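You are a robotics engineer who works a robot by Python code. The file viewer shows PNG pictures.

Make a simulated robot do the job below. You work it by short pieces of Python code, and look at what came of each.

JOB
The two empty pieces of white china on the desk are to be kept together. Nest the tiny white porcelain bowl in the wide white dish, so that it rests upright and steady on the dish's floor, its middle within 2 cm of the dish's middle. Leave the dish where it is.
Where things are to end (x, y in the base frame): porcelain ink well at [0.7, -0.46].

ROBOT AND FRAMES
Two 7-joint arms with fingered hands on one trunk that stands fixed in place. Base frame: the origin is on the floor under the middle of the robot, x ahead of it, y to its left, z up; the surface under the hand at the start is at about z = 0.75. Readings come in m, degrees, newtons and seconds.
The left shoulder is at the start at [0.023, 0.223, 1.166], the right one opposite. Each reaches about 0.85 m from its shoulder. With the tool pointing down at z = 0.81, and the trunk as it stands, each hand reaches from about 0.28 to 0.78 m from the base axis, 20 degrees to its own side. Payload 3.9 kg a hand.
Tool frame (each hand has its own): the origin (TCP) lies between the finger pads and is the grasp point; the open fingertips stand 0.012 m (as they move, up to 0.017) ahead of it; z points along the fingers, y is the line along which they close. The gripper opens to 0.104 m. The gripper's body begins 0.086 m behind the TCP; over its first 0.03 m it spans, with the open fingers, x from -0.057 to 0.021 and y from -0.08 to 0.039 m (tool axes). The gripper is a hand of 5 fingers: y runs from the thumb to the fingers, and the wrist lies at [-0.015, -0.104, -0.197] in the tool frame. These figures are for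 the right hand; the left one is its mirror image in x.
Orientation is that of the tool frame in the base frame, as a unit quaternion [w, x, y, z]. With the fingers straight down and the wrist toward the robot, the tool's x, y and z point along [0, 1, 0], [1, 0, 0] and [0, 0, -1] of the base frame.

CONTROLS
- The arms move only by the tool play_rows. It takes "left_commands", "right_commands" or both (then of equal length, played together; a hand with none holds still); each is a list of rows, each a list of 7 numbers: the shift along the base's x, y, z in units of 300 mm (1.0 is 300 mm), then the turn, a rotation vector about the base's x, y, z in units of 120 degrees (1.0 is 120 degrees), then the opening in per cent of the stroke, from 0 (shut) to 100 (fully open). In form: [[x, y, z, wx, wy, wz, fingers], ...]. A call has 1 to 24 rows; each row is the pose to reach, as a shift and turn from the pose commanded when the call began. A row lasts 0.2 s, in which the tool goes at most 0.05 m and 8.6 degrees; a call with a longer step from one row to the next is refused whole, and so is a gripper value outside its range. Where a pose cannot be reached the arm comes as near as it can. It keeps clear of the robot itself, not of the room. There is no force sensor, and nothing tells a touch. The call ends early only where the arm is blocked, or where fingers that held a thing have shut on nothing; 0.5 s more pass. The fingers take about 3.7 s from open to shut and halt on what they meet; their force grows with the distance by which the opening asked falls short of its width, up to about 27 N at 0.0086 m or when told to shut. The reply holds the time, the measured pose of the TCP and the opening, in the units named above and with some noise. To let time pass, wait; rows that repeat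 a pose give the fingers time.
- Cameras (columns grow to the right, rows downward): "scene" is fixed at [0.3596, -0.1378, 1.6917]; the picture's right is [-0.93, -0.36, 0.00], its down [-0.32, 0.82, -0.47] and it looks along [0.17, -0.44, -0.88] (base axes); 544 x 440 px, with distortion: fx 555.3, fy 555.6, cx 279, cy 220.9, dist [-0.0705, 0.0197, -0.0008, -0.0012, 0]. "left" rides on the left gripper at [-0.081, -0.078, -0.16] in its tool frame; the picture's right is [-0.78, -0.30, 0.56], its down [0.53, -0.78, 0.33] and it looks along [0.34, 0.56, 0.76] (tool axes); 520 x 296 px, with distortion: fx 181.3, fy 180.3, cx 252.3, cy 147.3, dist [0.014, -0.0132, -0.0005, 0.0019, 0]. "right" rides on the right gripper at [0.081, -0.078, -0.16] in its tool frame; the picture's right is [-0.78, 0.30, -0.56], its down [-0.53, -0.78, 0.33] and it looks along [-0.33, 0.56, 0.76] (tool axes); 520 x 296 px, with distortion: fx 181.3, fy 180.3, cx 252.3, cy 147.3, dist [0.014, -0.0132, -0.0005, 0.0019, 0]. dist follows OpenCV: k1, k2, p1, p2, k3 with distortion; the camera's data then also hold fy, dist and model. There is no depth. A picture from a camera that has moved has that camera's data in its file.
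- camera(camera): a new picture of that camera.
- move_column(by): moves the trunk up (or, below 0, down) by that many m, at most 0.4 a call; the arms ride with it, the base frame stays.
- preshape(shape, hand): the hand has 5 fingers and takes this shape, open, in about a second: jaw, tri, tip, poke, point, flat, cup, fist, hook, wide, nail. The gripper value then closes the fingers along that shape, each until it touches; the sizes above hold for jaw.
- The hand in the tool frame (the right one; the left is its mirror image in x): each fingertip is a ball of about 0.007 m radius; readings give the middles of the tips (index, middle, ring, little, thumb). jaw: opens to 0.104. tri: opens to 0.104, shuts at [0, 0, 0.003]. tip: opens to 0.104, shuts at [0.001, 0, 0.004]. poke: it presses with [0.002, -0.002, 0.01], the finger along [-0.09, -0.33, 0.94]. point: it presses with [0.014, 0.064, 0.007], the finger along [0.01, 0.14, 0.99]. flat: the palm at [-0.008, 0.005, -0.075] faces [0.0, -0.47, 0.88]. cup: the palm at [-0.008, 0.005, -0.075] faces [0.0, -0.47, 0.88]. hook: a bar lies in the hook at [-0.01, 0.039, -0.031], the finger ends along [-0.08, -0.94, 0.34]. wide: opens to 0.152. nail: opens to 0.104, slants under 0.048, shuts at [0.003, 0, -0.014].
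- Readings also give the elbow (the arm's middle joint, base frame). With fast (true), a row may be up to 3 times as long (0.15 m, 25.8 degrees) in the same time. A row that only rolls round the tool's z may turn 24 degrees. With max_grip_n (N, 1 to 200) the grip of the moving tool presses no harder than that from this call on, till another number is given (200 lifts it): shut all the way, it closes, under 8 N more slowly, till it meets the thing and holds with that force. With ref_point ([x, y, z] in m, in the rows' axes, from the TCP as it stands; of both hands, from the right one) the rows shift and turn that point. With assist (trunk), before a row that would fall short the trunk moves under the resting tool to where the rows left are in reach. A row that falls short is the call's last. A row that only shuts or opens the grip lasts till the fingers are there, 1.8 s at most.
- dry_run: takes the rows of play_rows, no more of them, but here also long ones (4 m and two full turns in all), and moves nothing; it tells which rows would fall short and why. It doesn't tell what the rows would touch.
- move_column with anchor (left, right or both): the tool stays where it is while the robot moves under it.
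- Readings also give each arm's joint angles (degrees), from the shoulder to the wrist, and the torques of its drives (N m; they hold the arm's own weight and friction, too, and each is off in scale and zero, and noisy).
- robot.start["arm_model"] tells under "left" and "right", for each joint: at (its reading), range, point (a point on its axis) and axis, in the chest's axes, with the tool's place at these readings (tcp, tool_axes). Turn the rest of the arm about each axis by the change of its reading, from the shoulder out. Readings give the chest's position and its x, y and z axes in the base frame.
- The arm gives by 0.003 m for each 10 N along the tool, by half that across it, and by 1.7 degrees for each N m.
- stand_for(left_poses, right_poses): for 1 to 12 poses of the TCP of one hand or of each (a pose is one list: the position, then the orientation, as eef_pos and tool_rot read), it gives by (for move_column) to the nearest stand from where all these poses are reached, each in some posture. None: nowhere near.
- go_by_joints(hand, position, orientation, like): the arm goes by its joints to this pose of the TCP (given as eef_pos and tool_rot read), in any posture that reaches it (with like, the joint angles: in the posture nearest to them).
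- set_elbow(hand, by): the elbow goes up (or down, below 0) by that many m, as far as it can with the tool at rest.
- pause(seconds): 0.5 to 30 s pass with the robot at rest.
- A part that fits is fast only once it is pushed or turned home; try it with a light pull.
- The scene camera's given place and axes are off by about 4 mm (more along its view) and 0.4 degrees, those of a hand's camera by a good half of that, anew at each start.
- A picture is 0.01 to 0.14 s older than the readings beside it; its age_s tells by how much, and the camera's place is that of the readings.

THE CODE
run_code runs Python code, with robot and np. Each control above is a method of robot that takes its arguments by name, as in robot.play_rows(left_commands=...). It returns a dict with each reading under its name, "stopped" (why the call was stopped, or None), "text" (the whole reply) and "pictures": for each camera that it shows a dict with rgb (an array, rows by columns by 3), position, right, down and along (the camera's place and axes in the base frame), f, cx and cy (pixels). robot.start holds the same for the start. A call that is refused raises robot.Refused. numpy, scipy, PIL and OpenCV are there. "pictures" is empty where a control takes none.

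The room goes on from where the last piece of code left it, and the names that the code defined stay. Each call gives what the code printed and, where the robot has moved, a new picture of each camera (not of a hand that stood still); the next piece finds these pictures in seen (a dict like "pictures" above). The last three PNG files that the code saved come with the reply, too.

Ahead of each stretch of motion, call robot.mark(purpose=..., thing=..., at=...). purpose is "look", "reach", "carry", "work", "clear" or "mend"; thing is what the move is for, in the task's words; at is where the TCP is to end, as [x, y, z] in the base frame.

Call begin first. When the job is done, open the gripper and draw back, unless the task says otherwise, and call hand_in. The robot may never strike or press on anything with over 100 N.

Request:
begin()

```text
The code runs in /workdir/runs/start0.
clock: 0.0
left_eef_pos: [0.5011, -0.0483, 1.0569]
left_tool_rot: [0.0, 0.707, 0.707, 0.0]
left_grip_width: 0.1035
left_shape: jaw
left_fingertips: [[-0.0058, 0.0578, 0.0033], [0.011, 0.0589, 0.0034], [0.0273, 0.0594, -0.0001], [0.0433, 0.0566, -0.0185], [-0.0003, -0.0585, 0.0025]]
left_joint angles: [86.1, 6.9, -66.4, 93.7, 46.3, -105.0, 71.5]
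left_joint torques: [15.39, -0.91, 5.48, 0.54, -0.83, 0.33, 0.03]
left_elbow: [0.3479, 0.2444, 1.1376]
right_eef_pos: [0.3297, -0.487, 1.0014]
right_tool_rot: [-0.001, 0.707, 0.708, 0.0]
right_grip_width: 0.1037
right_shape: jaw
right_fingertips: [[0.0058, 0.058, 0.0033], [-0.0112, 0.0593, 0.004], [-0.0285, 0.059, 0.0], [-0.0428, 0.0567, -0.0191], [0.0001, -0.0591, 0.0023]]
right_joint angles: [0.1, 146.8, -46.3, 121.4, 45.4, 13.6, 81.3]
right_joint torques: [5.94, 11.46, 1.37, -3.21, 0.19, 0.15, 0.06]
right_elbow: [0.0493, -0.4148, 1.4335]
trunk travel left (down, up): [-0.282, 0.109]
chest position: [-0.017, -0.0032, 1.1684]
chest axes: [[0.999, 0.0003, -0.0451], [-0.0002, 1.0, 0.0019], [0.0451, -0.0019, 0.999]]
at 0 s; pictures: scene, right, left
```

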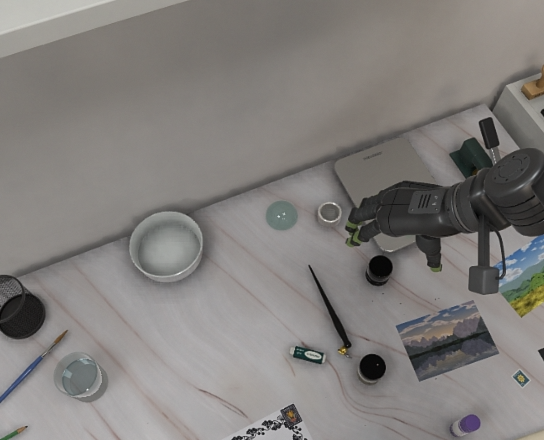

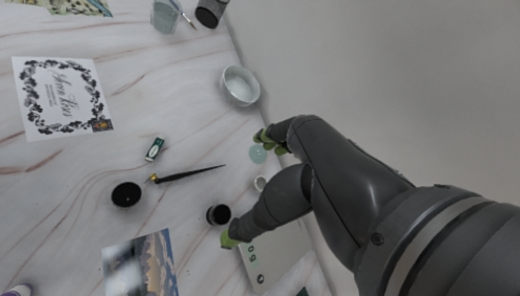

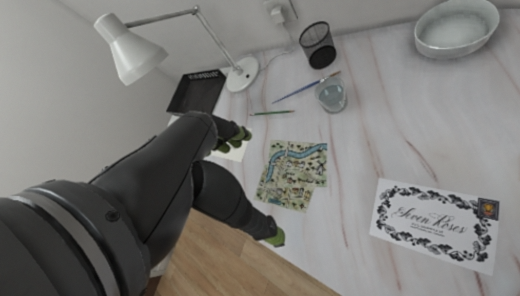

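```python
import cv2, json
from PIL import Image
S=robot.start
print(S.keys())
for k,p in S['pictures'].items():
    print(k,{a:b for a,b in p.items() if a!='rgb'})
def crop(p,box,s,name):
    im=Image.fromarray(p['rgb']).crop(box); im=im.resize((im.width*s,im.height*s),Image.BICUBIC); im.save(name)
P=S['pictures']
crop(P['scene'],(250,170,410,300),7,'a.png')
crop(P['scene'],(110,190,230,300),8,'b.png')
crop(P['right'],(190,50,320,240),6,'c.png')
print(S['arm_model'])
```

```text
dict_keys(['stopped', 'text', 'clock', 'left_eef_pos', 'left_tool_rot', 'left_grip_width', 'left_shape', 'left_fingertips', 'left_joint angles', 'left_joint torques', 'left_elbow', 'right_eef_pos', 'right_tool_rot', 'right_grip_width', 'right_shape', 'right_fingertips', 'right_joint angles', 'right_joint torques', 'right_elbow', 'trunk travel left (down, up)', 'chest position', 'chest axes', 'pictures', 'arm_model'])
scene {'position': array([ 0.3596, -0.1378,  1.6917]), 'right': array([-0.9329, -0.3601,  0.    ]), 'down': array([-0.3181,  0.824 , -0.469 ]), 'along': array([ 0.1689, -0.4375, -0.8832]), 'f': 555.3, 'cx': 279.0, 'cy': 220.9, 'fy': 555.6, 'dist': array([-0.0705,  0.0197, -0.0008, -0.0012,  0.    ]), 'model': 'radial', 'age_s': 0.024}
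right {'position': array([ 0.2508, -0.4078,  1.1606]), 'right': array([ 0.2979, -0.776 ,  0.5559]), 'down': array([-0.7761, -0.5359, -0.3321]), 'along': array([ 0.5557, -0.3326, -0.762 ]), 'f': 181.3, 'cx': 252.3, 'cy': 147.3, 'fy': 180.3, 'dist': array([ 0.014 , -0.0132, -0.0005,  0.0019,  0.    ]), 'model': 'radial', 'age_s': 0.016}
left {'position': array([ 0.4235, -0.1298,  1.2157]), 'right': array([-0.295 , -0.776 , -0.5576]), 'down': array([-0.7765,  0.5347, -0.3334]), 'along': array([ 0.5568,  0.3346, -0.7602]), 'f': 181.3, 'cx': 252.3, 'cy': 147.3, 'fy': 180.3, 'dist': array([ 0.014 , -0.0132, -0.0005,  0.0019,  0.    ]), 'model': 'radial', 'age_s': 0.043}
{'left': {'at': [86.13, 6.89, -66.37, 93.71, 46.35, -104.99, 71.47], 'range': [[-66.0, 170.0], [-23.0, 147.0], [-147.0, 147.0], [2.0, 144.0], [-164.0, 164.0], [-115.0, 115.0], [-172.0, 172.0]], 'point': [[0.0392, 0.1558, 0.0003], [0.0392, 0.2253, 0.0002], [0.1366, 0.2371, -0.0064], [0.3665, 0.2464, -0.0137], [0.3934, 0.1591, 0.0239], [0.4082, -0.029, 0.1057], [0.4432, -0.0291, 0.0633]], 'axis': [[-0.0001, -1.0, 0.0019], [0.0668, 0.0019, 0.9978], [-0.9906, -0.1198, 0.0665], [-0.0132, -0.3996, -0.9166], [-0.072, 0.9147, -0.3978], [-0.7307, -0.3198, -0.6031], [-0.6372, 0.0023, 0.7707]], 'slides': [False, False, False, False, False, False, False], 'tcp': [0.5214, -0.0446, -0.0866], 'tool_axes': [[-0.0001, 1.0, -0.003], [0.999, 0.0002, 0.045], [0.045, -0.003, -0.999]]}, 'right': {'at': [0.1, 146.8, -46.3, 121.37, 45.36, 13.55, 81.29], 'range': [[-66.0, 170.0], [-23.0, 147.0], [-147.0, 147.0], [2.0, 144.0], [-164.0, 164.0], [-115.0, 115.0], [-172.0, 172.0]], 'point': [[0.0392, -0.1513, 0.0009], [0.0392, -0.2208, 0.001], [0.039, -0.2744, 0.0834], [0.0524, -0.4117, 0.2676], [0.1168, -0.4499, 0.2032], [0.2385, -0.4978,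 0.0445], [0.2735, -0.4979, 0.0021]], 'axis': [[-0.0001, -1.0, 0.0019], [-1.0, 0.0001, -0.0024], [-0.002, -0.5459, 0.8378], [0.7221, 0.5788, 0.3789], [0.5918, -0.2331, -0.7717], [0.7623, -0.1493, 0.6297], [0.6367, -0.0014, -0.7711]], 'slides': [False, False, False, False, False, False, False], 'tcp': [0.3516, -0.4832, -0.1479], 'tool_axes': [[-0.0008, 1.0, -0.0025], [0.999, 0.0009, 0.0444], [0.0444, -0.0024, -0.999]]}}
at 0 s; pictures: a.png, b.png, c.png
```

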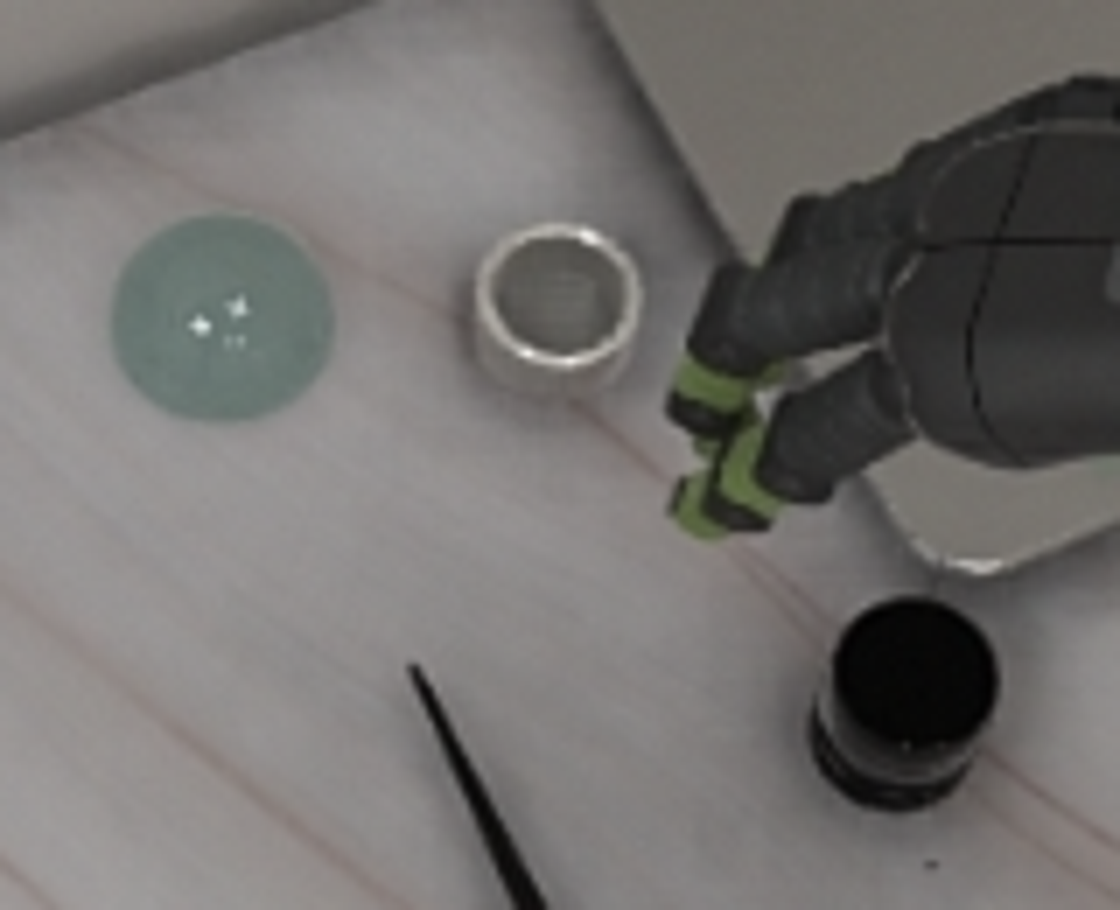

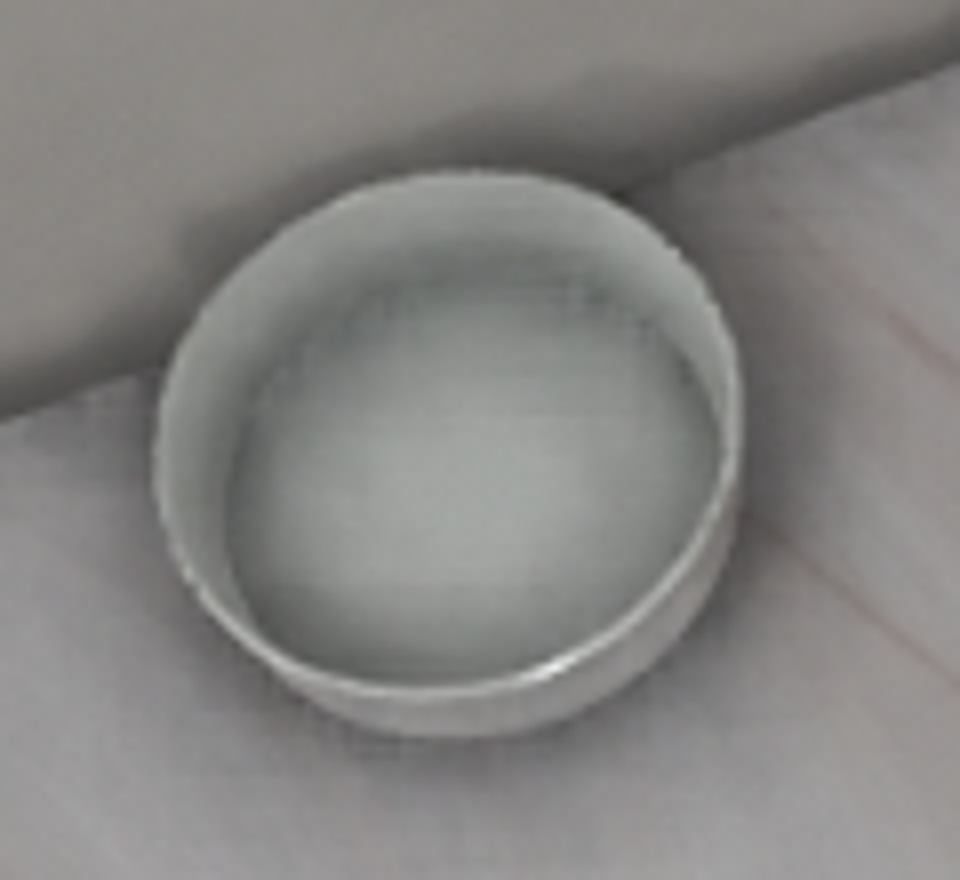

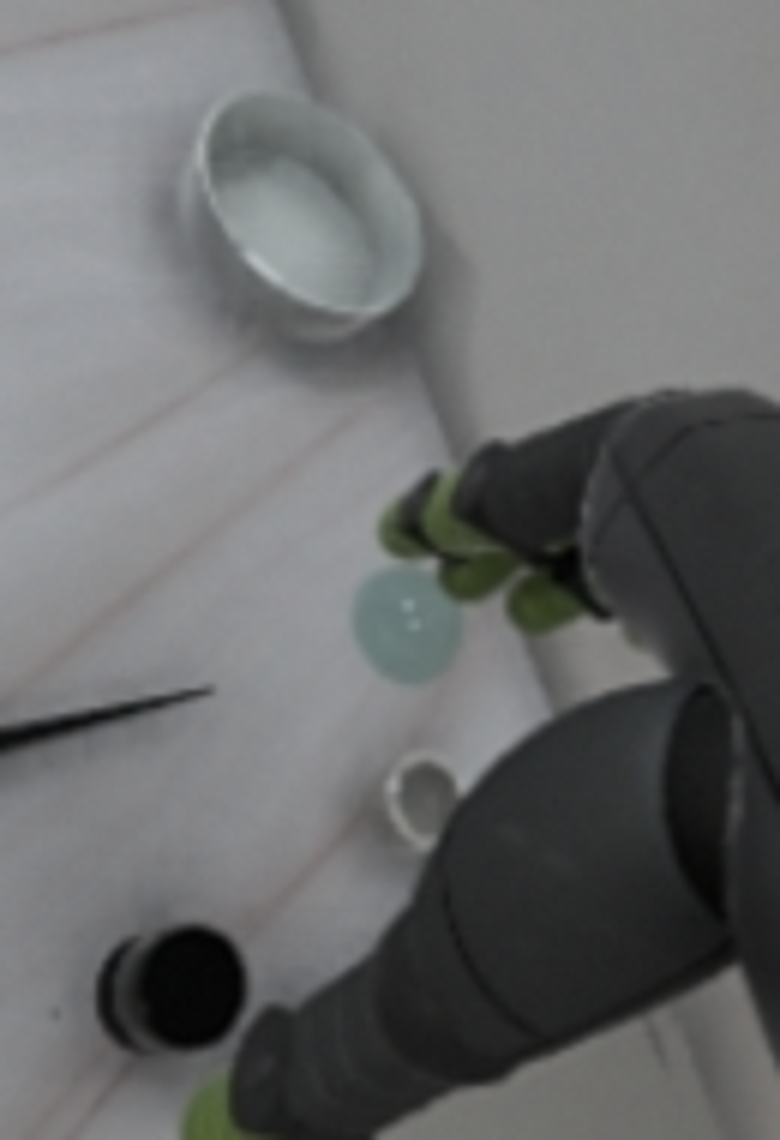

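```python
from scipy.optimize import least_squares
from scipy.spatial.transform import Rotation as Rot
def Kof(p): return np.array([[p['f'],0,p['cx']],[0,p.get('fy',p['f']),p['cy']],[0,0,1.]])
def Rof(p): return np.array([p['right'],p['down'],p['along']],float)
def ray(p,uv):
    n=cv2.undistortPoints(np.array(uv,float).reshape(-1,1,2),Kof(p),np.array(p['dist'],float)).reshape(-1,2)
    d=np.c_[n,np.ones(len(n))]@Rof(p)
    return d/np.linalg.norm(d,axis=1)[:,None]
def onz(p,uv,z):
    d=ray(p,uv); o=np.array(p['position']); return o+d*((z-o[2])/d[:,2])[:,None]
def proj(p,X):
    Xc=(np.array(X,float).reshape(-1,3)-p['position'])@Rof(p).T
    return cv2.projectPoints(Xc,np.zeros(3),np.zeros(3),Kof(p),np.array(p['dist'],float))[0].reshape(-1,2)
def tri(obs):
    A=np.zeros((3,3));b=np.zeros(3)
    for p,uv in obs:
        d=ray(p,uv)[0];M=np.eye(3)-np.outer(d,d);A+=M;b+=M@p['position']
    X=np.linalg.solve(A,b)
    return X,[np.round(proj(p,X)[0]-uv,1) for p,uv in obs]
def uc(box,s,pts): return (np.array(pts,float)+0.5)/s-0.5+np.array(box[:2])
def fitc(obs,x0):
    def f(x):
        r=[]
        for p,uv in obs:
            X=onz(p,uv,x[2]); r+=list(np.hypot(X[:,0]-x[0],X[:,1]-x[1])-x[3])
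        return np.array(r)
    s=least_squares(f,x0); return np.round(s.x,4),np.round(np.abs(s.fun).max(),4)
sc,rc,lc=P['scene'],P['right'],P['left']
b_s=uc((250,170),7,[(560,230),(484,295),(555,361),(635,298),(595,238),(505,250),(510,343),(612,342)])
b_r=uc((190,50),6,[(389,795),(420,754),(400,830),(425,850),(450,765),(397,768)])
print('bowl',fitc([(sc,b_s),(rc,b_r)],[.45,-.62,.78,.02]))
d_s=uc((110,190),8,[(470,171),(158,470),(430,694),(736,400),(555,668),(200,592),(670,248),(290,220),(190,335),(690,555),(290,668),(600,195)])
d_r=uc((190,50),6,[(260,92),(203,150),(215,210),(260,265),(340,315),(400,298),(422,245),(390,180),(320,112),(220,108)])
print('dish',fitc([(sc,d_s),(rc,d_r)],[.7,-.46,.80,.065]))
print('pen tip',tri([(sc,uc((250,170),7,(412,665))),(rc,uc((190,50),6,(214,690)))]))
print('ink top',tri([(sc,uc((250,170),7,(915,672))),(rc,uc((190,50),6,(193,985)))]))
print('green',tri([(sc,uc((250,170),7,(222,318))),(rc,uc((190,50),6,(408,625)))]))
print('stamp',tri([(sc,(291,414)),(rc,(102,125)),(lc,(488,209))]))
print('wall foot',onz(sc,[(30,272),(110,242),(230,197),(250,189.5),(303,170),(480,103)],0.75))
print('laptop',onz(sc,[(335,162),(386,251),(404,138)],0.765))
crop(lc,(400,0,520,80),8,'a.png')
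crop(sc,(0,0,544,440),2,'b.png')
```

```text
bowl (array([ 0.4537, -0.6447,  0.7698,  0.0219]), np.float64(0.0041))
dish (array([ 0.71  , -0.469 ,  0.7805,  0.0659]), np.float64(0.0075))
pen tip (array([ 0.45515457, -0.53501992,  0.75269573]), [array([-0.1,  1.4]), array([1. , 0.1])])
ink top (array([ 0.33237354, -0.55729   ,  0.8012238 ]), [array([-0.2,  1.6]), array([1.3, 0.1])])
green (array([ 0.53877957, -0.61148357,  0.75556482]), [array([-0.5,  1.6]), array([1. , 0.3])])
stamp (array([ 0.3929392 , -0.27668509,  0.74674859]), [array([-0.5,  1.2]), array([0.9, 0.1]), array([1.3, 0.2])])
wall foot [[ 0.93143657 -0.33791837  0.75      ]
 [ 0.82170504 -0.4468709   0.75      ]
 [ 0.64868086 -0.61918965  0.75      ]
 [ 0.61858133 -0.64923526  0.75      ]
 [ 0.53634962 -0.73026477  0.75      ]
 [ 0.23325171 -1.03628274  0.75      ]]
laptop [[ 0.48015375 -0.76199595  0.765     ]
 [ 0.33021644 -0.60927381  0.765     ]
 [ 0.36573379 -0.87038338  0.765     ]]
at 0 s; pictures: a.png, b.png
```

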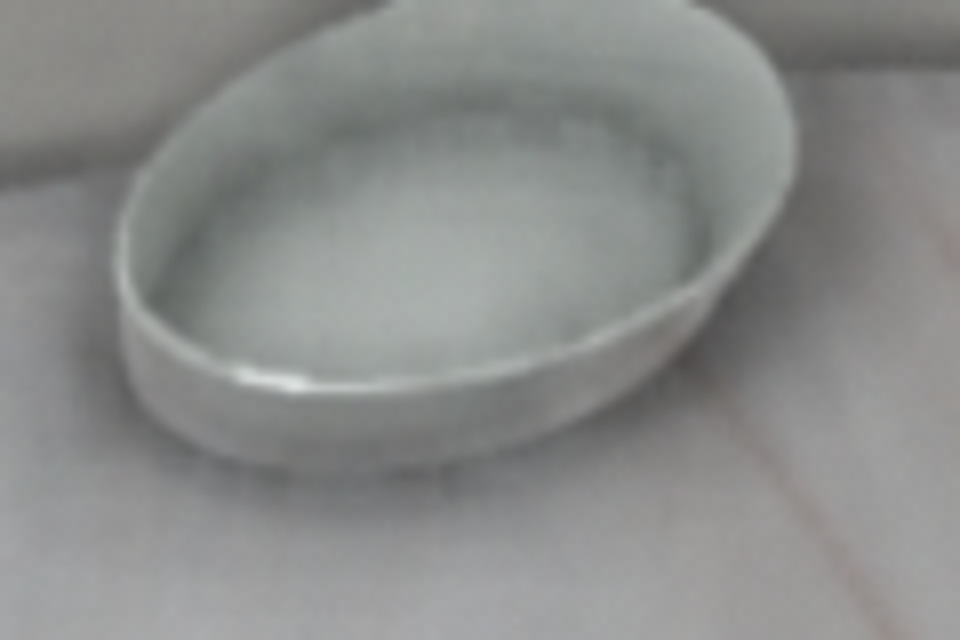

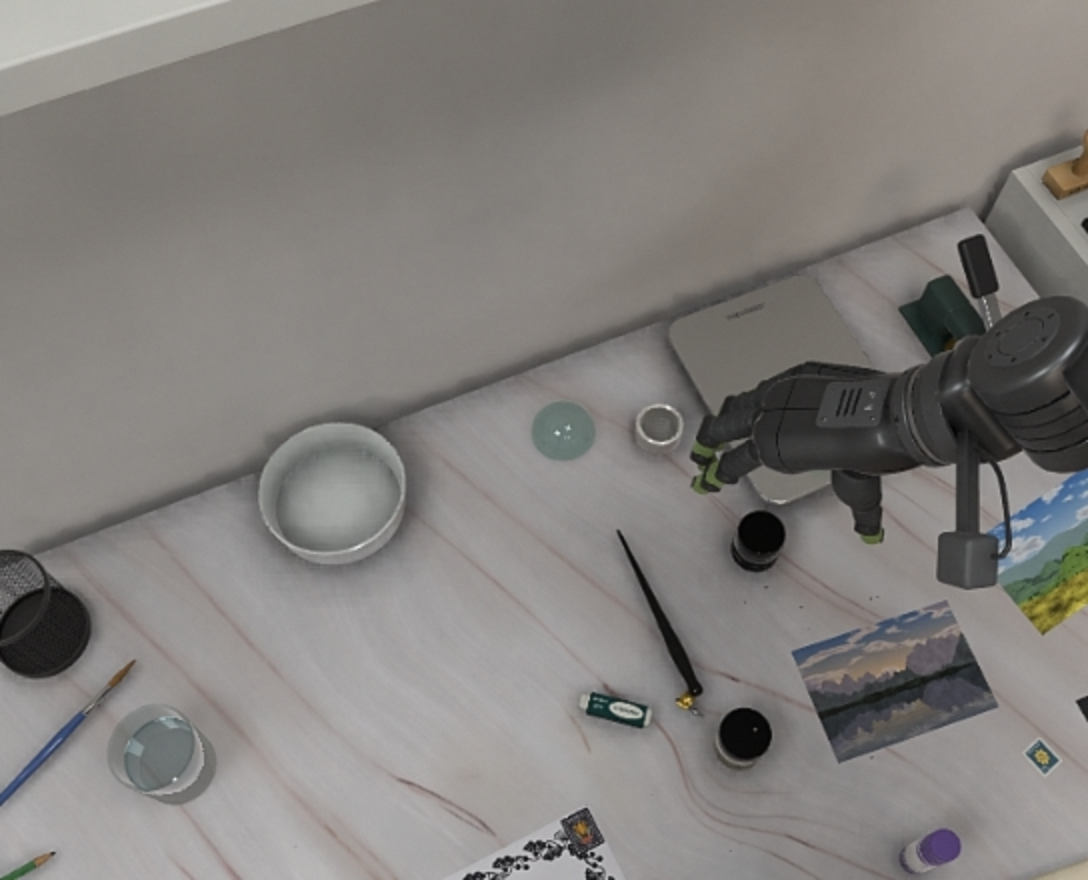

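```python
d_l=uc((400,0),8,[(122,260),(165,335),(275,380),(400,386),(560,350),(700,285),(775,200),(795,130),(760,50),(700,8),(380,8),(260,66),(160,150)])
print('dish s+l',fitc([(sc,d_s),(lc,d_l)],[.7,-.46,.80,.065]))
print('dish r+l',fitc([(rc,d_r),(lc,d_l)],[.7,-.46,.80,.065]))
print('dish all',fitc([(sc,d_s),(rc,d_r),(lc,d_l)],[.7,-.46,.80,.065]))
# shelf lower front edge : distance from wall for assumed height
for z in (1.15,1.2,1.25,1.3,1.35,1.4,1.45):
    X=onz(sc,[(0,58),(90,29),(187,1)],z); print(z,np.round((1.268-(X[:,0]-X[:,1]))/2**.5,3),np.round(X[1],3))
def Rtool(head,tilt=0):
    R0=np.array([[0,1,0],[1,0,0],[0,0,-1.]]).T
    return Rot.from_euler('z',head,degrees=True)*Rot.from_euler('y',-tilt,degrees=True)*Rot.from_matrix(R0)
def q(R): x,y,z,w=R.as_quat(); return [w,x,y,z]
def Rq(qq): return Rot.from_quat([qq[1],qq[2],qq[3],qq[0]])
for h in (-20,-30,-45):
    r=robot.stand_for(right_poses=[[.452,-.64,.765]+q(Rtool(-45)),[.452,-.64,.86]+q(Rtool(-45)),[.70,-.46,.85]+q(Rtool(h)),[.70,-.46,.77]+q(Rtool(h))])
    print(h,r['text'])
```

```text
dish s+l (array([ 0.7082, -0.4692,  0.7893,  0.0657]), np.float64(0.0011))
dish r+l (array([ 0.7062, -0.4673,  0.7869,  0.065 ]), np.float64(0.011))
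dish all (array([ 0.7086, -0.4694,  0.7847,  0.0657]), np.float64(0.0118))
1.15 [-0.095 -0.097 -0.094] [ 0.813 -0.591  1.15 ]
1.2 [-0.036 -0.037 -0.035] [ 0.771 -0.549  1.2  ]
1.25 [0.023 0.022 0.024] [ 0.73  -0.508  1.25 ]
1.3 [0.082 0.081 0.083] [ 0.688 -0.466  1.3  ]
1.35 [0.141 0.14  0.142] [ 0.646 -0.424  1.35 ]
1.4 [0.2   0.199 0.201] [ 0.604 -0.382  1.4  ]
1.45 [0.259 0.259 0.26 ] [ 0.562 -0.34   1.45 ]
-20 by: -0.2
-30 by: -0.2
-45 by: -0.2
at 0 s; pictures: scene
```

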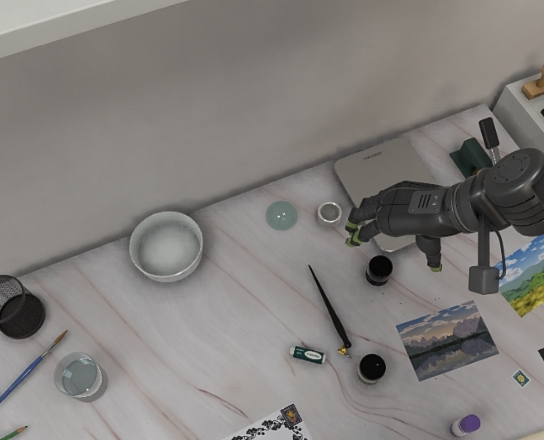

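```python
E=onz(sc,[(522,439),(543,432)],0.75); print(E,(E[:,0]-E[:,1])/2**.5)
E=onz(lc,[(280,255),(345,294)],0.75); print(E,(E[:,0]-E[:,1])/2**.5)
print('glass',onz(sc,[(85,380)],0.76),'penholder',onz(sc,[(22,316)],0.76),'lamp',onz(lc,[(242,74)],0.76),'jar2',onz(sc,[(372,367)],0.79))
for t in (0,5,10,15,20):
  for h in (-20,-35):
    r=robot.stand_for(right_poses=[[.703,-.463,.83]+q(Rtool(h,t)),[.703,-.463,.772]+q(Rtool(h,t))])
    print(t,h,r['text'])
```

```text
[[ 0.02735124 -0.372602    0.75      ]
 [-0.00363251 -0.39538264  0.75      ]] [0.28280964 0.27700917]
[[0.44567549 0.10920477 0.75      ]
 [0.3443187  0.0028627  0.75      ]] [0.23792073 0.24144585]
glass [[ 0.73126318 -0.20244176  0.76      ]] penholder [[ 0.89248493 -0.25837365  0.76      ]] lamp [[ 1.10610068 -0.0053698   0.76      ]] jar2 [[ 0.2943018  -0.38831364  0.79      ]]
0 -20 by: -0.2
0 -35 by: -0.2
5 -20 by: -0.2
5 -35 by: -0.2
10 -20 by: -0.2
10 -35 by: -0.2
15 -20 by: -0.2
15 -35 by: -0.2
20 -20 by: -0.2
20 -35 by: -0.2
at 0 s; pictures: scene
```

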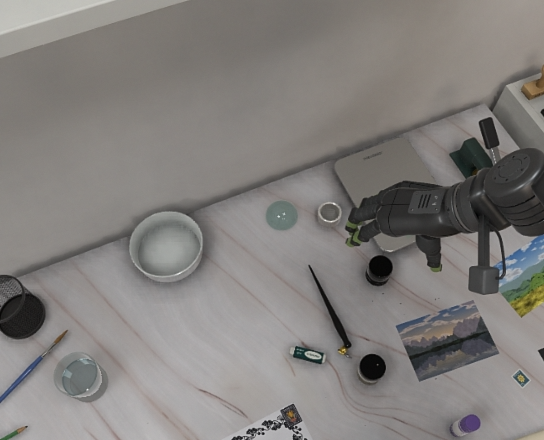

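```python
AM=S['arm_model']['right']
def fk(qd):
    R=np.eye(3);t=np.zeros(3);pts=[]
    for i in range(7):
        a=np.array(AM['axis'][i]);a=a/np.linalg.norm(a);p=np.array(AM['point'][i])
        pts.append(R@p+t)
        Ri=Rot.from_rotvec(a*np.radians(qd[i]-AM['at'][i])).as_matrix()
        t=t+R@(p-Ri@p);R=R@Ri
    return R@np.array(AM['tcp'])+t,R@np.array(AM['tool_axes']).T,pts
for e in (2,10,20,30,40):
    qq=list(AM['at']);qq[3]=e;_,_,pts=fk(qq);print(e,np.linalg.norm(pts[5]-pts[1]))
cmd_p=np.array(S['right_eef_pos']);cmd_R=Rtool(0)
def row(p,R,g): return list((np.array(p)-cmd_p)/0.3)+list(np.degrees((R*cmd_R.inv()).as_rotvec())/120)+[g]
for t in (0,10,20):
    r=robot.dry_run(right_commands=[row([.45,-.638,.86],Rtool(-45,t),100),row([.45,-.638,.765],Rtool(-45,t),100),row([.45,-.638,.84],Rtool(-45,t),100),row([.703,-.463,.84],Rtool(-30,t),100),row([.703,-.463,.772],Rtool(-30,t),100)])
    print(t,r['text'])
r=robot.dry_run(right_commands=[row([.44,-.63,1.06],Rtool(-45,0),100)]);print(r['text'])
```

```text
2 0.6305143818493194
10 0.6310064601719481
20 0.6273064915735692
30 0.6188401247856385
40 0.6056721195263846
0 right hand would fall short: row 2, 4, 5 (row 2: joint 1 at its end (1 is at the shoulder); short by 0.007 m and 0.0 degrees; the last pose is in reach with the trunk moved by -0.15 m; with assist the robot looks for a place from which the rows are in reach)
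right fingertips at the last pose, as now bent (base frame): [[0.755, -0.486, 0.77], [0.747, -0.501, 0.769], [0.739, -0.516, 0.773], [0.729, -0.528, 0.792], [0.65, -0.433, 0.771]]
10 right hand would fall short: row 2, 4, 5 (row 2: joint 1 at its end (1 is at the shoulder); short by 0.008 m and 0.0 degrees; another posture of the arm reaches the last pose; with assist the robot looks for a place from which the rows are in reach)
right fingertips at the last pose, as now bent (base frame): [[0.754, -0.486, 0.78], [0.747, -0.501, 0.779], [0.738, -0.515, 0.783], [0.726, -0.526, 0.802], [0.651, -0.433, 0.761]]
20 every row is in reach
right fingertips at the last pose, as now bent (base frame): [[0.753, -0.485, 0.79], [0.745, -0.5, 0.79], [0.736, -0.514, 0.793], [0.721, -0.523, 0.81], [0.654, -0.435, 0.751]]
right hand would fall short: row 1 (row 1: joint 2, 7 at its end (1 is at the shoulder); short by 0.062 m and 16.0 degrees; another posture of the arm reaches the last pose; with assist the robot looks for a place from which the rows are in reach)
right fingertips at the last pose, as now bent (base frame): [[0.484, -0.666, 1.058], [0.472, -0.679, 1.057], [0.46, -0.691, 1.061], [0.448, -0.7, 1.08], [0.397, -0.587, 1.059]]
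at 0 s; pictures: scene
```

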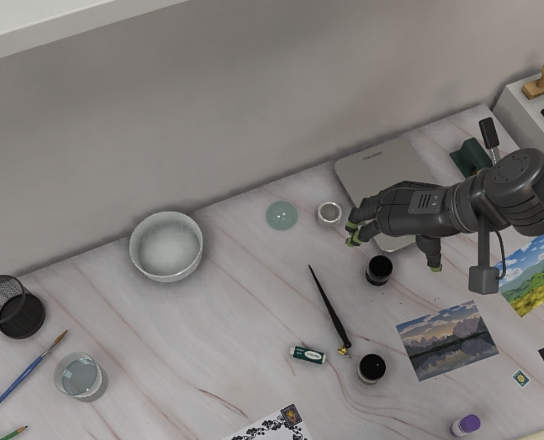

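```python
lo,hi=np.array(AM['range']).T
chest_p=np.array(S['chest position']);chest_R=np.array(S['chest axes']).T
def fkb(qd,cp=None,cR=None):
    cp=chest_p if cp is None else cp; cR=chest_R if cR is None else cR
    p,R,pts=fk(qd);return cR@p+cp,cR@R,[cR@x+cp for x in pts]
print(fkb(AM['at']))
def ik(p,R,q0,cp=None,cR=None,w=1e-5):
    def f(x):
        pp,RR,_=fkb(x,cp,cR)
        return np.r_[pp-p,0.3*Rot.from_matrix(RR@R.as_matrix().T).as_rotvec(),w*(x-q0)]
    s=least_squares(f,np.clip(q0,lo+.1,hi-.1),bounds=(lo,hi));return s.x,np.linalg.norm(s.fun[:6])
rng=np.random.default_rng(0)
np.set_printoptions(suppress=True,precision=3,linewidth=160)
for name,p,R in (('pick',[.45,-.638,.765],Rtool(-45)),('place',[.703,-.463,.772],Rtool(-30))):
    out=[]
    for k in range(30):
        x,e=ik(np.array(p),R,rng.uniform(lo,hi),chest_p+[0,0,-.2])
        if e<1e-3: out.append(np.r_[np.round(x),fkb(x,chest_p+[0,0,-.2])[2][3]])
    print(name);print(np.array(sorted(out,key=lambda r:r[0])))
```

```text
(array([ 0.32767475, -0.48601351,  1.00387266]), array([[-1.11195000e-03,  1.00000326e+00, -6.98820000e-04],
       [ 1.00000451e+00,  1.11534000e-03, -4.88580000e-04],
       [-5.61420000e-04, -6.97590000e-04, -1.00000800e+00]]), [array([ 0.02223165, -0.15448995,  1.16724371]), array([ 0.02225006, -0.22399014,  1.16721156]), array([ 0.02577722, -0.27774676,  1.24943634]), array([ 0.0474987 , -0.41539272,  1.43258693]), array([ 0.1089375 , -0.45345104,  1.36527431]), array([ 0.22336801, -0.501013  ,  1.20115333]), array([ 0.25642079, -0.50102194,  1.15721704])])
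pick
[[ -66.      94.      66.      85.      63.     -62.      52.       0.064   -0.549    0.975]
 [ -51.      95.      49.      85.    -115.      61.    -128.       0.064   -0.549    0.982]
 [  28.      53.      16.      85.      27.     -91.      23.       0.123   -0.489    0.802]
 [  28.      80.     -15.      85.    -126.      72.    -135.       0.067   -0.545    0.917]
 [  36.      40.      27.      85.      11.     -96.       9.       0.171   -0.441    0.772]
 [  52.      85.     -47.      85.      59.     -67.      49.       0.064   -0.549    0.95 ]
 [  56.      85.     -51.      85.    -120.      66.    -131.       0.064   -0.549    0.952]
 [  70.      86.     -66.      85.    -119.      65.    -130.       0.064   -0.549    0.959]
 [  88.       5.      86.      85.     122.      68.     130.       0.346   -0.273    0.944]
 [ 104.       6.     103.      85.     109.      53.     122.       0.34    -0.28     1.027]
 [ 105.      86.    -105.      85.    -117.      63.    -129.       0.064   -0.55     0.971]
 [ 118.      11.     118.      85.     -84.     -38.     -63.       0.314   -0.306    1.093]
 [ 124.      15.     125.      85.      89.      30.     117.       0.296   -0.325    1.118]
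 [ 130.      20.     131.      85.      80.      22.     118.       0.272   -0.348    1.14 ]
 [ 136.      25.     139.      85.    -119.     -14.     -52.       0.243   -0.377    1.156]
 [ 139.      29.     143.      85.      40.      10.     144.       0.225   -0.394    1.161]
 [ 142.      33.     146.      85.       8.       8.     172.       0.209   -0.41     1.163]
 [ 142.      33.     146.      85.       8.       8.     172.       0.209   -0.41     1.163]]
place
[[  76.      20.       0.      32.      -3.     -71.      13.       0.324   -0.334    0.9  ]
 [  77.      17.      11.      32.     -12.     -70.      10.       0.328   -0.322    0.9  ]
 [  79.      29.     -36.      32.      28.     -69.      23.       0.311   -0.371    0.917]
 [  82.      31.     -50.      32.      40.     -66.      27.       0.308   -0.381    0.928]
 [  89.      34.     -77.      32.      61.     -61.      32.       0.304   -0.392    0.955]
 [  94.       3.      96.      33.      89.      52.     172.       0.348   -0.261    0.976]
 [  94.       3.      95.      33.      90.      52.     172.       0.348   -0.261    0.974]
 [  94.       3.      94.      33.      90.      52.     172.       0.348   -0.261    0.974]
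 [  94.       3.      94.      33.      91.      52.     172.       0.348   -0.261    0.973]
 [  95.      34.     -98.      32.    -103.      56.    -146.       0.304   -0.393    0.976]
 [  95.      34.     -98.      32.      77.     -56.      34.       0.304   -0.393    0.976]
 [  95.       3.      97.      33.      88.      51.     172.       0.348   -0.261    0.977]
 [  96.       4.     103.      32.     -99.     -49.      -7.       0.347   -0.265    0.985]
 [  97.      34.    -106.      32.     -97.      54.    -145.       0.304   -0.391    0.985]
 [  97.      34.    -107.      32.      84.     -54.      35.       0.304   -0.391    0.986]
 [ 100.      33.    -116.      32.      92.     -52.      35.       0.305   -0.388    0.995]
 [ 105.      30.    -137.      32.     111.     -46.      33.       0.309   -0.376    1.014]
 [ 107.      28.    -147.      32.     -59.      44.    -148.       0.312   -0.369    1.022]]
at 0 s; pictures: none, as the robot has not moved
```

```python
walld=lambda p:(1.268-(p[0]-p[1]))/2**.5
pre=np.array([.445,-.632,1.055])
qg,e=ik(pre,Rtool(-45),np.array([50,75,-35,90,50,-72,42.]));print(qg,e)
box=np.array([[x,y,z] for x in(-.058,.024) for y in(-.068,.074) for z in(-.129,.011)])
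for s in np.linspace(0,1,11):
    qq=np.array(AM['at'])*(1-s)+qg*s;p,R,pts=fkb(qq)
    B=box@R.T+p
    print(round(s,1),p,R[:,2],'wall',round(min(walld(b) for b in B),3),'elbow',pts[3])
```

```text
[ 54.683  81.845 -30.823  85.392  57.69  -83.461  41.259] 4.488168455029709e-07
0.0 [ 0.328 -0.486  1.004] [-0.001 -0.    -1.   ] wall 0.228 elbow [ 0.047 -0.415  1.433]
0.1 [ 0.358 -0.526  1.018] [ 0.111 -0.093 -0.989] wall 0.177 elbow [ 0.024 -0.444  1.411]
0.2 [ 0.382 -0.564  1.034] [ 0.191 -0.177 -0.965] wall 0.134 elbow [ 0.005 -0.47   1.384]
0.3 [ 0.399 -0.599  1.048] [ 0.236 -0.247 -0.94 ] wall 0.099 elbow [-0.008 -0.493  1.353]
0.4 [ 0.411 -0.63   1.059] [ 0.251 -0.295 -0.922] wall 0.074 elbow [-0.015 -0.512  1.32 ]
0.5 [ 0.418 -0.653  1.066] [ 0.239 -0.318 -0.917] wall 0.056 elbow [-0.015 -0.528  1.286]
0.6 [ 0.422 -0.669  1.068] [ 0.21  -0.31  -0.927] wall 0.045 elbow [-0.009 -0.539  1.252]
0.7 [ 0.427 -0.675  1.066] [ 0.168 -0.271 -0.948] wall 0.04 elbow [ 0.005 -0.547  1.22 ]
0.8 [ 0.432 -0.671  1.061] [ 0.119 -0.202 -0.972] wall 0.042 elbow [ 0.024 -0.551  1.191]
0.9 [ 0.438 -0.656  1.057] [ 0.063 -0.109 -0.992] wall 0.048 elbow [ 0.049 -0.551  1.166]
1.0 [ 0.445 -0.632  1.055] [ 0.  0. -1.] wall 0.061 elbow [ 0.078 -0.547  1.146]
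at 0 s; pictures: none, as the robot has not moved
```

```python
pre=np.array([.42,-.60,1.075])
for like in ([50,75,-35,90,50,-72,42.],[60,75,-45,90,60,-70,45.],[70,80,-55,90,60,-70,45.]):
    qg,e=ik(pre,Rtool(-45),np.array(like));print(qg,e)
    W=[];Pp=[]
    for s in np.linspace(0,1,11):
        qq=np.array(AM['at'])*(1-s)+qg*s;p,R,pts=fkb(qq)
        B=box@R.T+p;W.append(min(walld(b) for b in B));Pp.append(p)
    print(np.array(W),Pp[5],pts[3])
```

```text
[ 53.81   87.456 -30.655  95.137  61.913 -86.259  47.524] 5.868607436066923e-07
[0.228 0.183 0.145 0.116 0.095 0.081 0.074 0.073 0.078 0.087 0.101] [ 0.408 -0.626  1.063] [ 0.052 -0.551  1.165]
[ 63.84   88.001 -41.345  95.136  62.5   -85.618  47.862] 4.897169708978804e-07
[0.228 0.182 0.145 0.117 0.097 0.084 0.078 0.077 0.081 0.088 0.101] [ 0.393 -0.638  1.059] [ 0.051 -0.551  1.169]
[ 73.699  88.302 -51.63   95.135  62.879 -85.201  48.078] 4.833356566852286e-07
[0.228 0.181 0.145 0.118 0.1   0.088 0.082 0.081 0.083 0.089 0.101] [ 0.379 -0.648  1.053] [ 0.05  -0.551  1.171]
at 0 s; pictures: none, as the robot has not moved
```

```python
robot.mark(purpose="reach",thing="tiny white porcelain bowl",at=[0.42,-0.60,0.885])
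r=robot.preshape(shape="tri",hand="right");print(r['right_fingertips'])
qg,e=ik(pre,Rtool(-45),np.array([60,75,-38,95,58,-90,46.]));print(qg,e)
r=robot.go_by_joints(hand="right",position=list(pre),orientation=q(Rtool(-45)),like=list(qg));print(r['text'])
if r['stopped'] is None and np.linalg.norm(np.array(r['right_eef_pos'])-pre)<0.01:
    r1=robot.camera(camera="right");rc1=r1['pictures']['right']
    s1=robot.camera(camera="scene");sc1=s1['pictures']['scene']
    crop(rc1,(0,0,520,296),2,'a.png')
    r=robot.move_column(by=-0.19);print(r['text'])
```

```text
[[0.0079, 0.0578, 0.0028], [-0.0091, 0.0591, 0.0039], [-0.0248, -0.0085, -0.0503], [-0.0354, -0.0106, -0.0552], [0.0001, -0.0591, 0.0023]]
[ 59.769  87.82  -37.044  95.136  62.296 -85.842  47.745] 7.424463326723759e-07
clock: 4.3
left_eef_pos: [0.5016, -0.0486, 1.0568]
left_tool_rot: [-0.001, 0.707, 0.707, 0.0]
left_grip_width: 0.1035
left_shape: jaw
left_fingertips: [[-0.0058, 0.0578, 0.0033], [0.011, 0.0589, 0.0034], [0.0273, 0.0594, -0.0001], [0.0433, 0.0566, -0.0185], [-0.0003, -0.0585, 0.0025]]
left_joint angles: [86.2, 6.9, -66.3, 93.7, 46.4, -105.1, 71.4]
left_joint torques: [15.1, -0.48, 5.54, 0.18, -0.86, 0.34, 0.03]
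left_elbow: [0.3479, 0.2444, 1.1376]
right_eef_pos: [0.4201, -0.6007, 1.0752]
right_tool_rot: [0.0, 0.924, 0.383, 0.0]
right_grip_width: 0.1021
right_shape: tri
right_fingertips: [[0.0079, 0.0578, 0.0028], [-0.0091, 0.0591, 0.0039], [-0.025, -0.007, -0.0551], [-0.0358, -0.0088, -0.0616], [0.0006, -0.0601, 0.0016]]
right_joint angles: [54.1, 87.6, -30.3, 95.7, 61.9, -87.0, 47.4]
right_joint torques: [8.34, 9.38, 5.68, 0.76, -0.62, 0.46, 0.04]
right_elbow: [0.0532, -0.5505, 1.1619]
trunk travel left (down, up): [-0.282, 0.109]
chest position: [-0.0159, -0.0035, 1.167]
chest axes: [[0.999, 0.0001, -0.0457], [0.0, 1.0, 0.0025], [0.0457, -0.0025, 0.999]]
clock: 7.2
left_eef_pos: [0.5006, -0.0487, 0.8676]
left_tool_rot: [-0.001, 0.707, 0.707, 0.001]
left_grip_width: 0.1035
left_shape: jaw
left_fingertips: [[-0.0058, 0.0578, 0.0033], [0.011, 0.0589, 0.0034], [0.0273, 0.0594, -0.0001], [0.0433, 0.0566, -0.0185], [-0.0003, -0.0585, 0.0025]]
left_joint angles: [104.4, 6.5, -65.1, 106.9, 52.8, -115.4, 82.5]
left_joint torques: [13.73, -1.05, 4.96, -0.84, -0.94, 0.17, 0.01]
left_elbow: [0.4252, 0.2422, 0.9401]
right_eef_pos: [0.4187, -0.6009, 0.8866]
right_tool_rot: [-0.001, 0.924, 0.383, -0.001]
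right_grip_width: 0.1021
right_shape: tri
right_fingertips: [[0.0079, 0.0578, 0.0028], [-0.0091, 0.0591, 0.0039], [-0.025, -0.007, -0.0551], [-0.0358, -0.0088, -0.0616], [0.0006, -0.0601, 0.0016]]
right_joint angles: [59.3, 113.2, -33.3, 105.7, 81.4, -70.2, 51.1]
right_joint torques: [3.6, 11.27, 5.9, -1.67, -0.66, 0.43, 0.12]
right_elbow: [0.0325, -0.5299, 1.0535]
trunk travel left (down, up): [-0.092, 0.299]
chest position: [0.0609, -0.0025, 0.9635]
chest axes: [[0.9505, 0.0007, -0.3107], [0.0001, 1.0, 0.0024], [0.3107, -0.0023, 0.9505]]
at 7 s; pictures: scene, right, left, a.png
```

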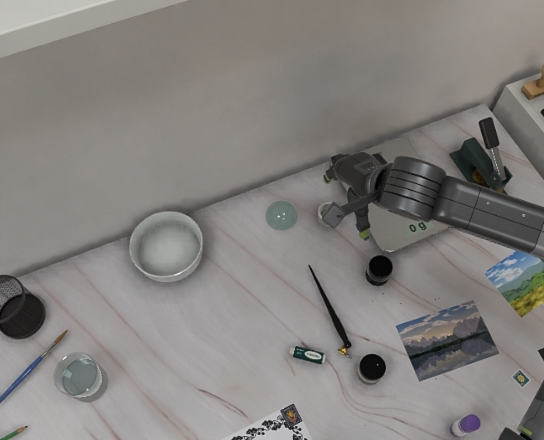

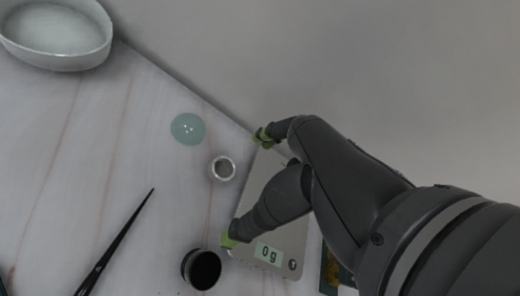

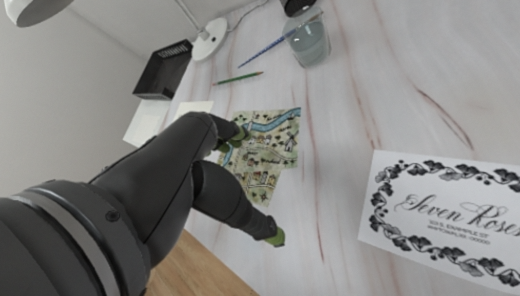

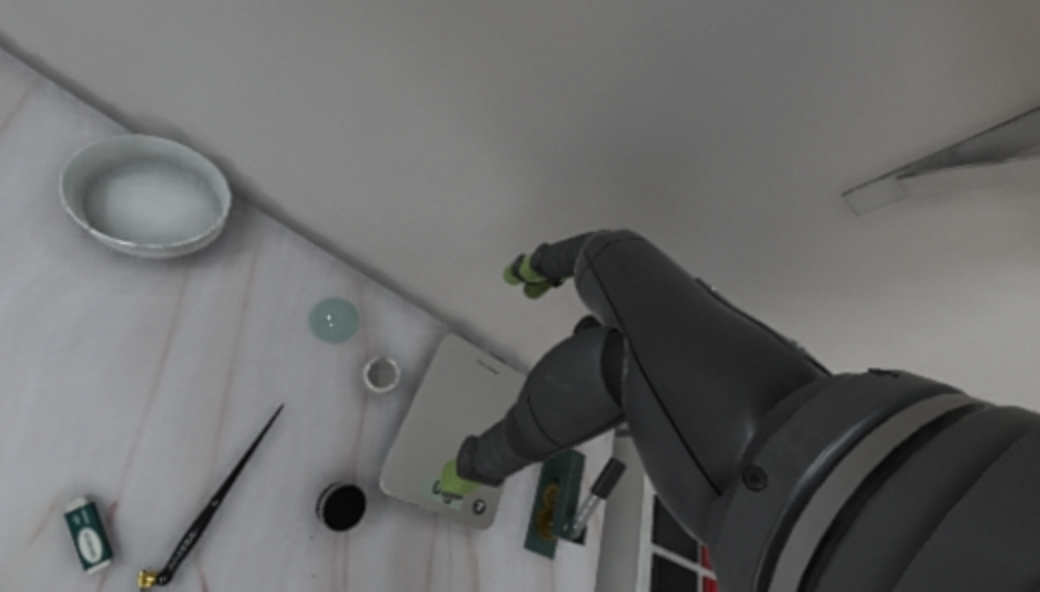

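```python
rc2=seen['right'];sc2=seen['scene'];last=r
crop(rc2,(140,100,260,210),9,'a.png')
crop(rc1,(20,55,220,215),5,'b.png')
crop(rc2,(0,0,130,90),8,'c.png')
print({a:b for a,b in rc2.items() if a!='rgb'})
```

```text
{'position': array([ 0.421, -0.488,  1.046]), 'right': array([-0.339, -0.759,  0.556]), 'down': array([-0.928,  0.172, -0.331]), 'along': array([ 0.156, -0.628, -0.762]), 'f': 181.3, 'cx': 252.3, 'cy': 147.3, 'fy': 180.3, 'dist': array([ 0.014, -0.013, -0.001,  0.002,  0.   ]), 'model': 'radial', 'age_s': 0.015}
at 7 s; pictures: a.png, b.png, c.png
```

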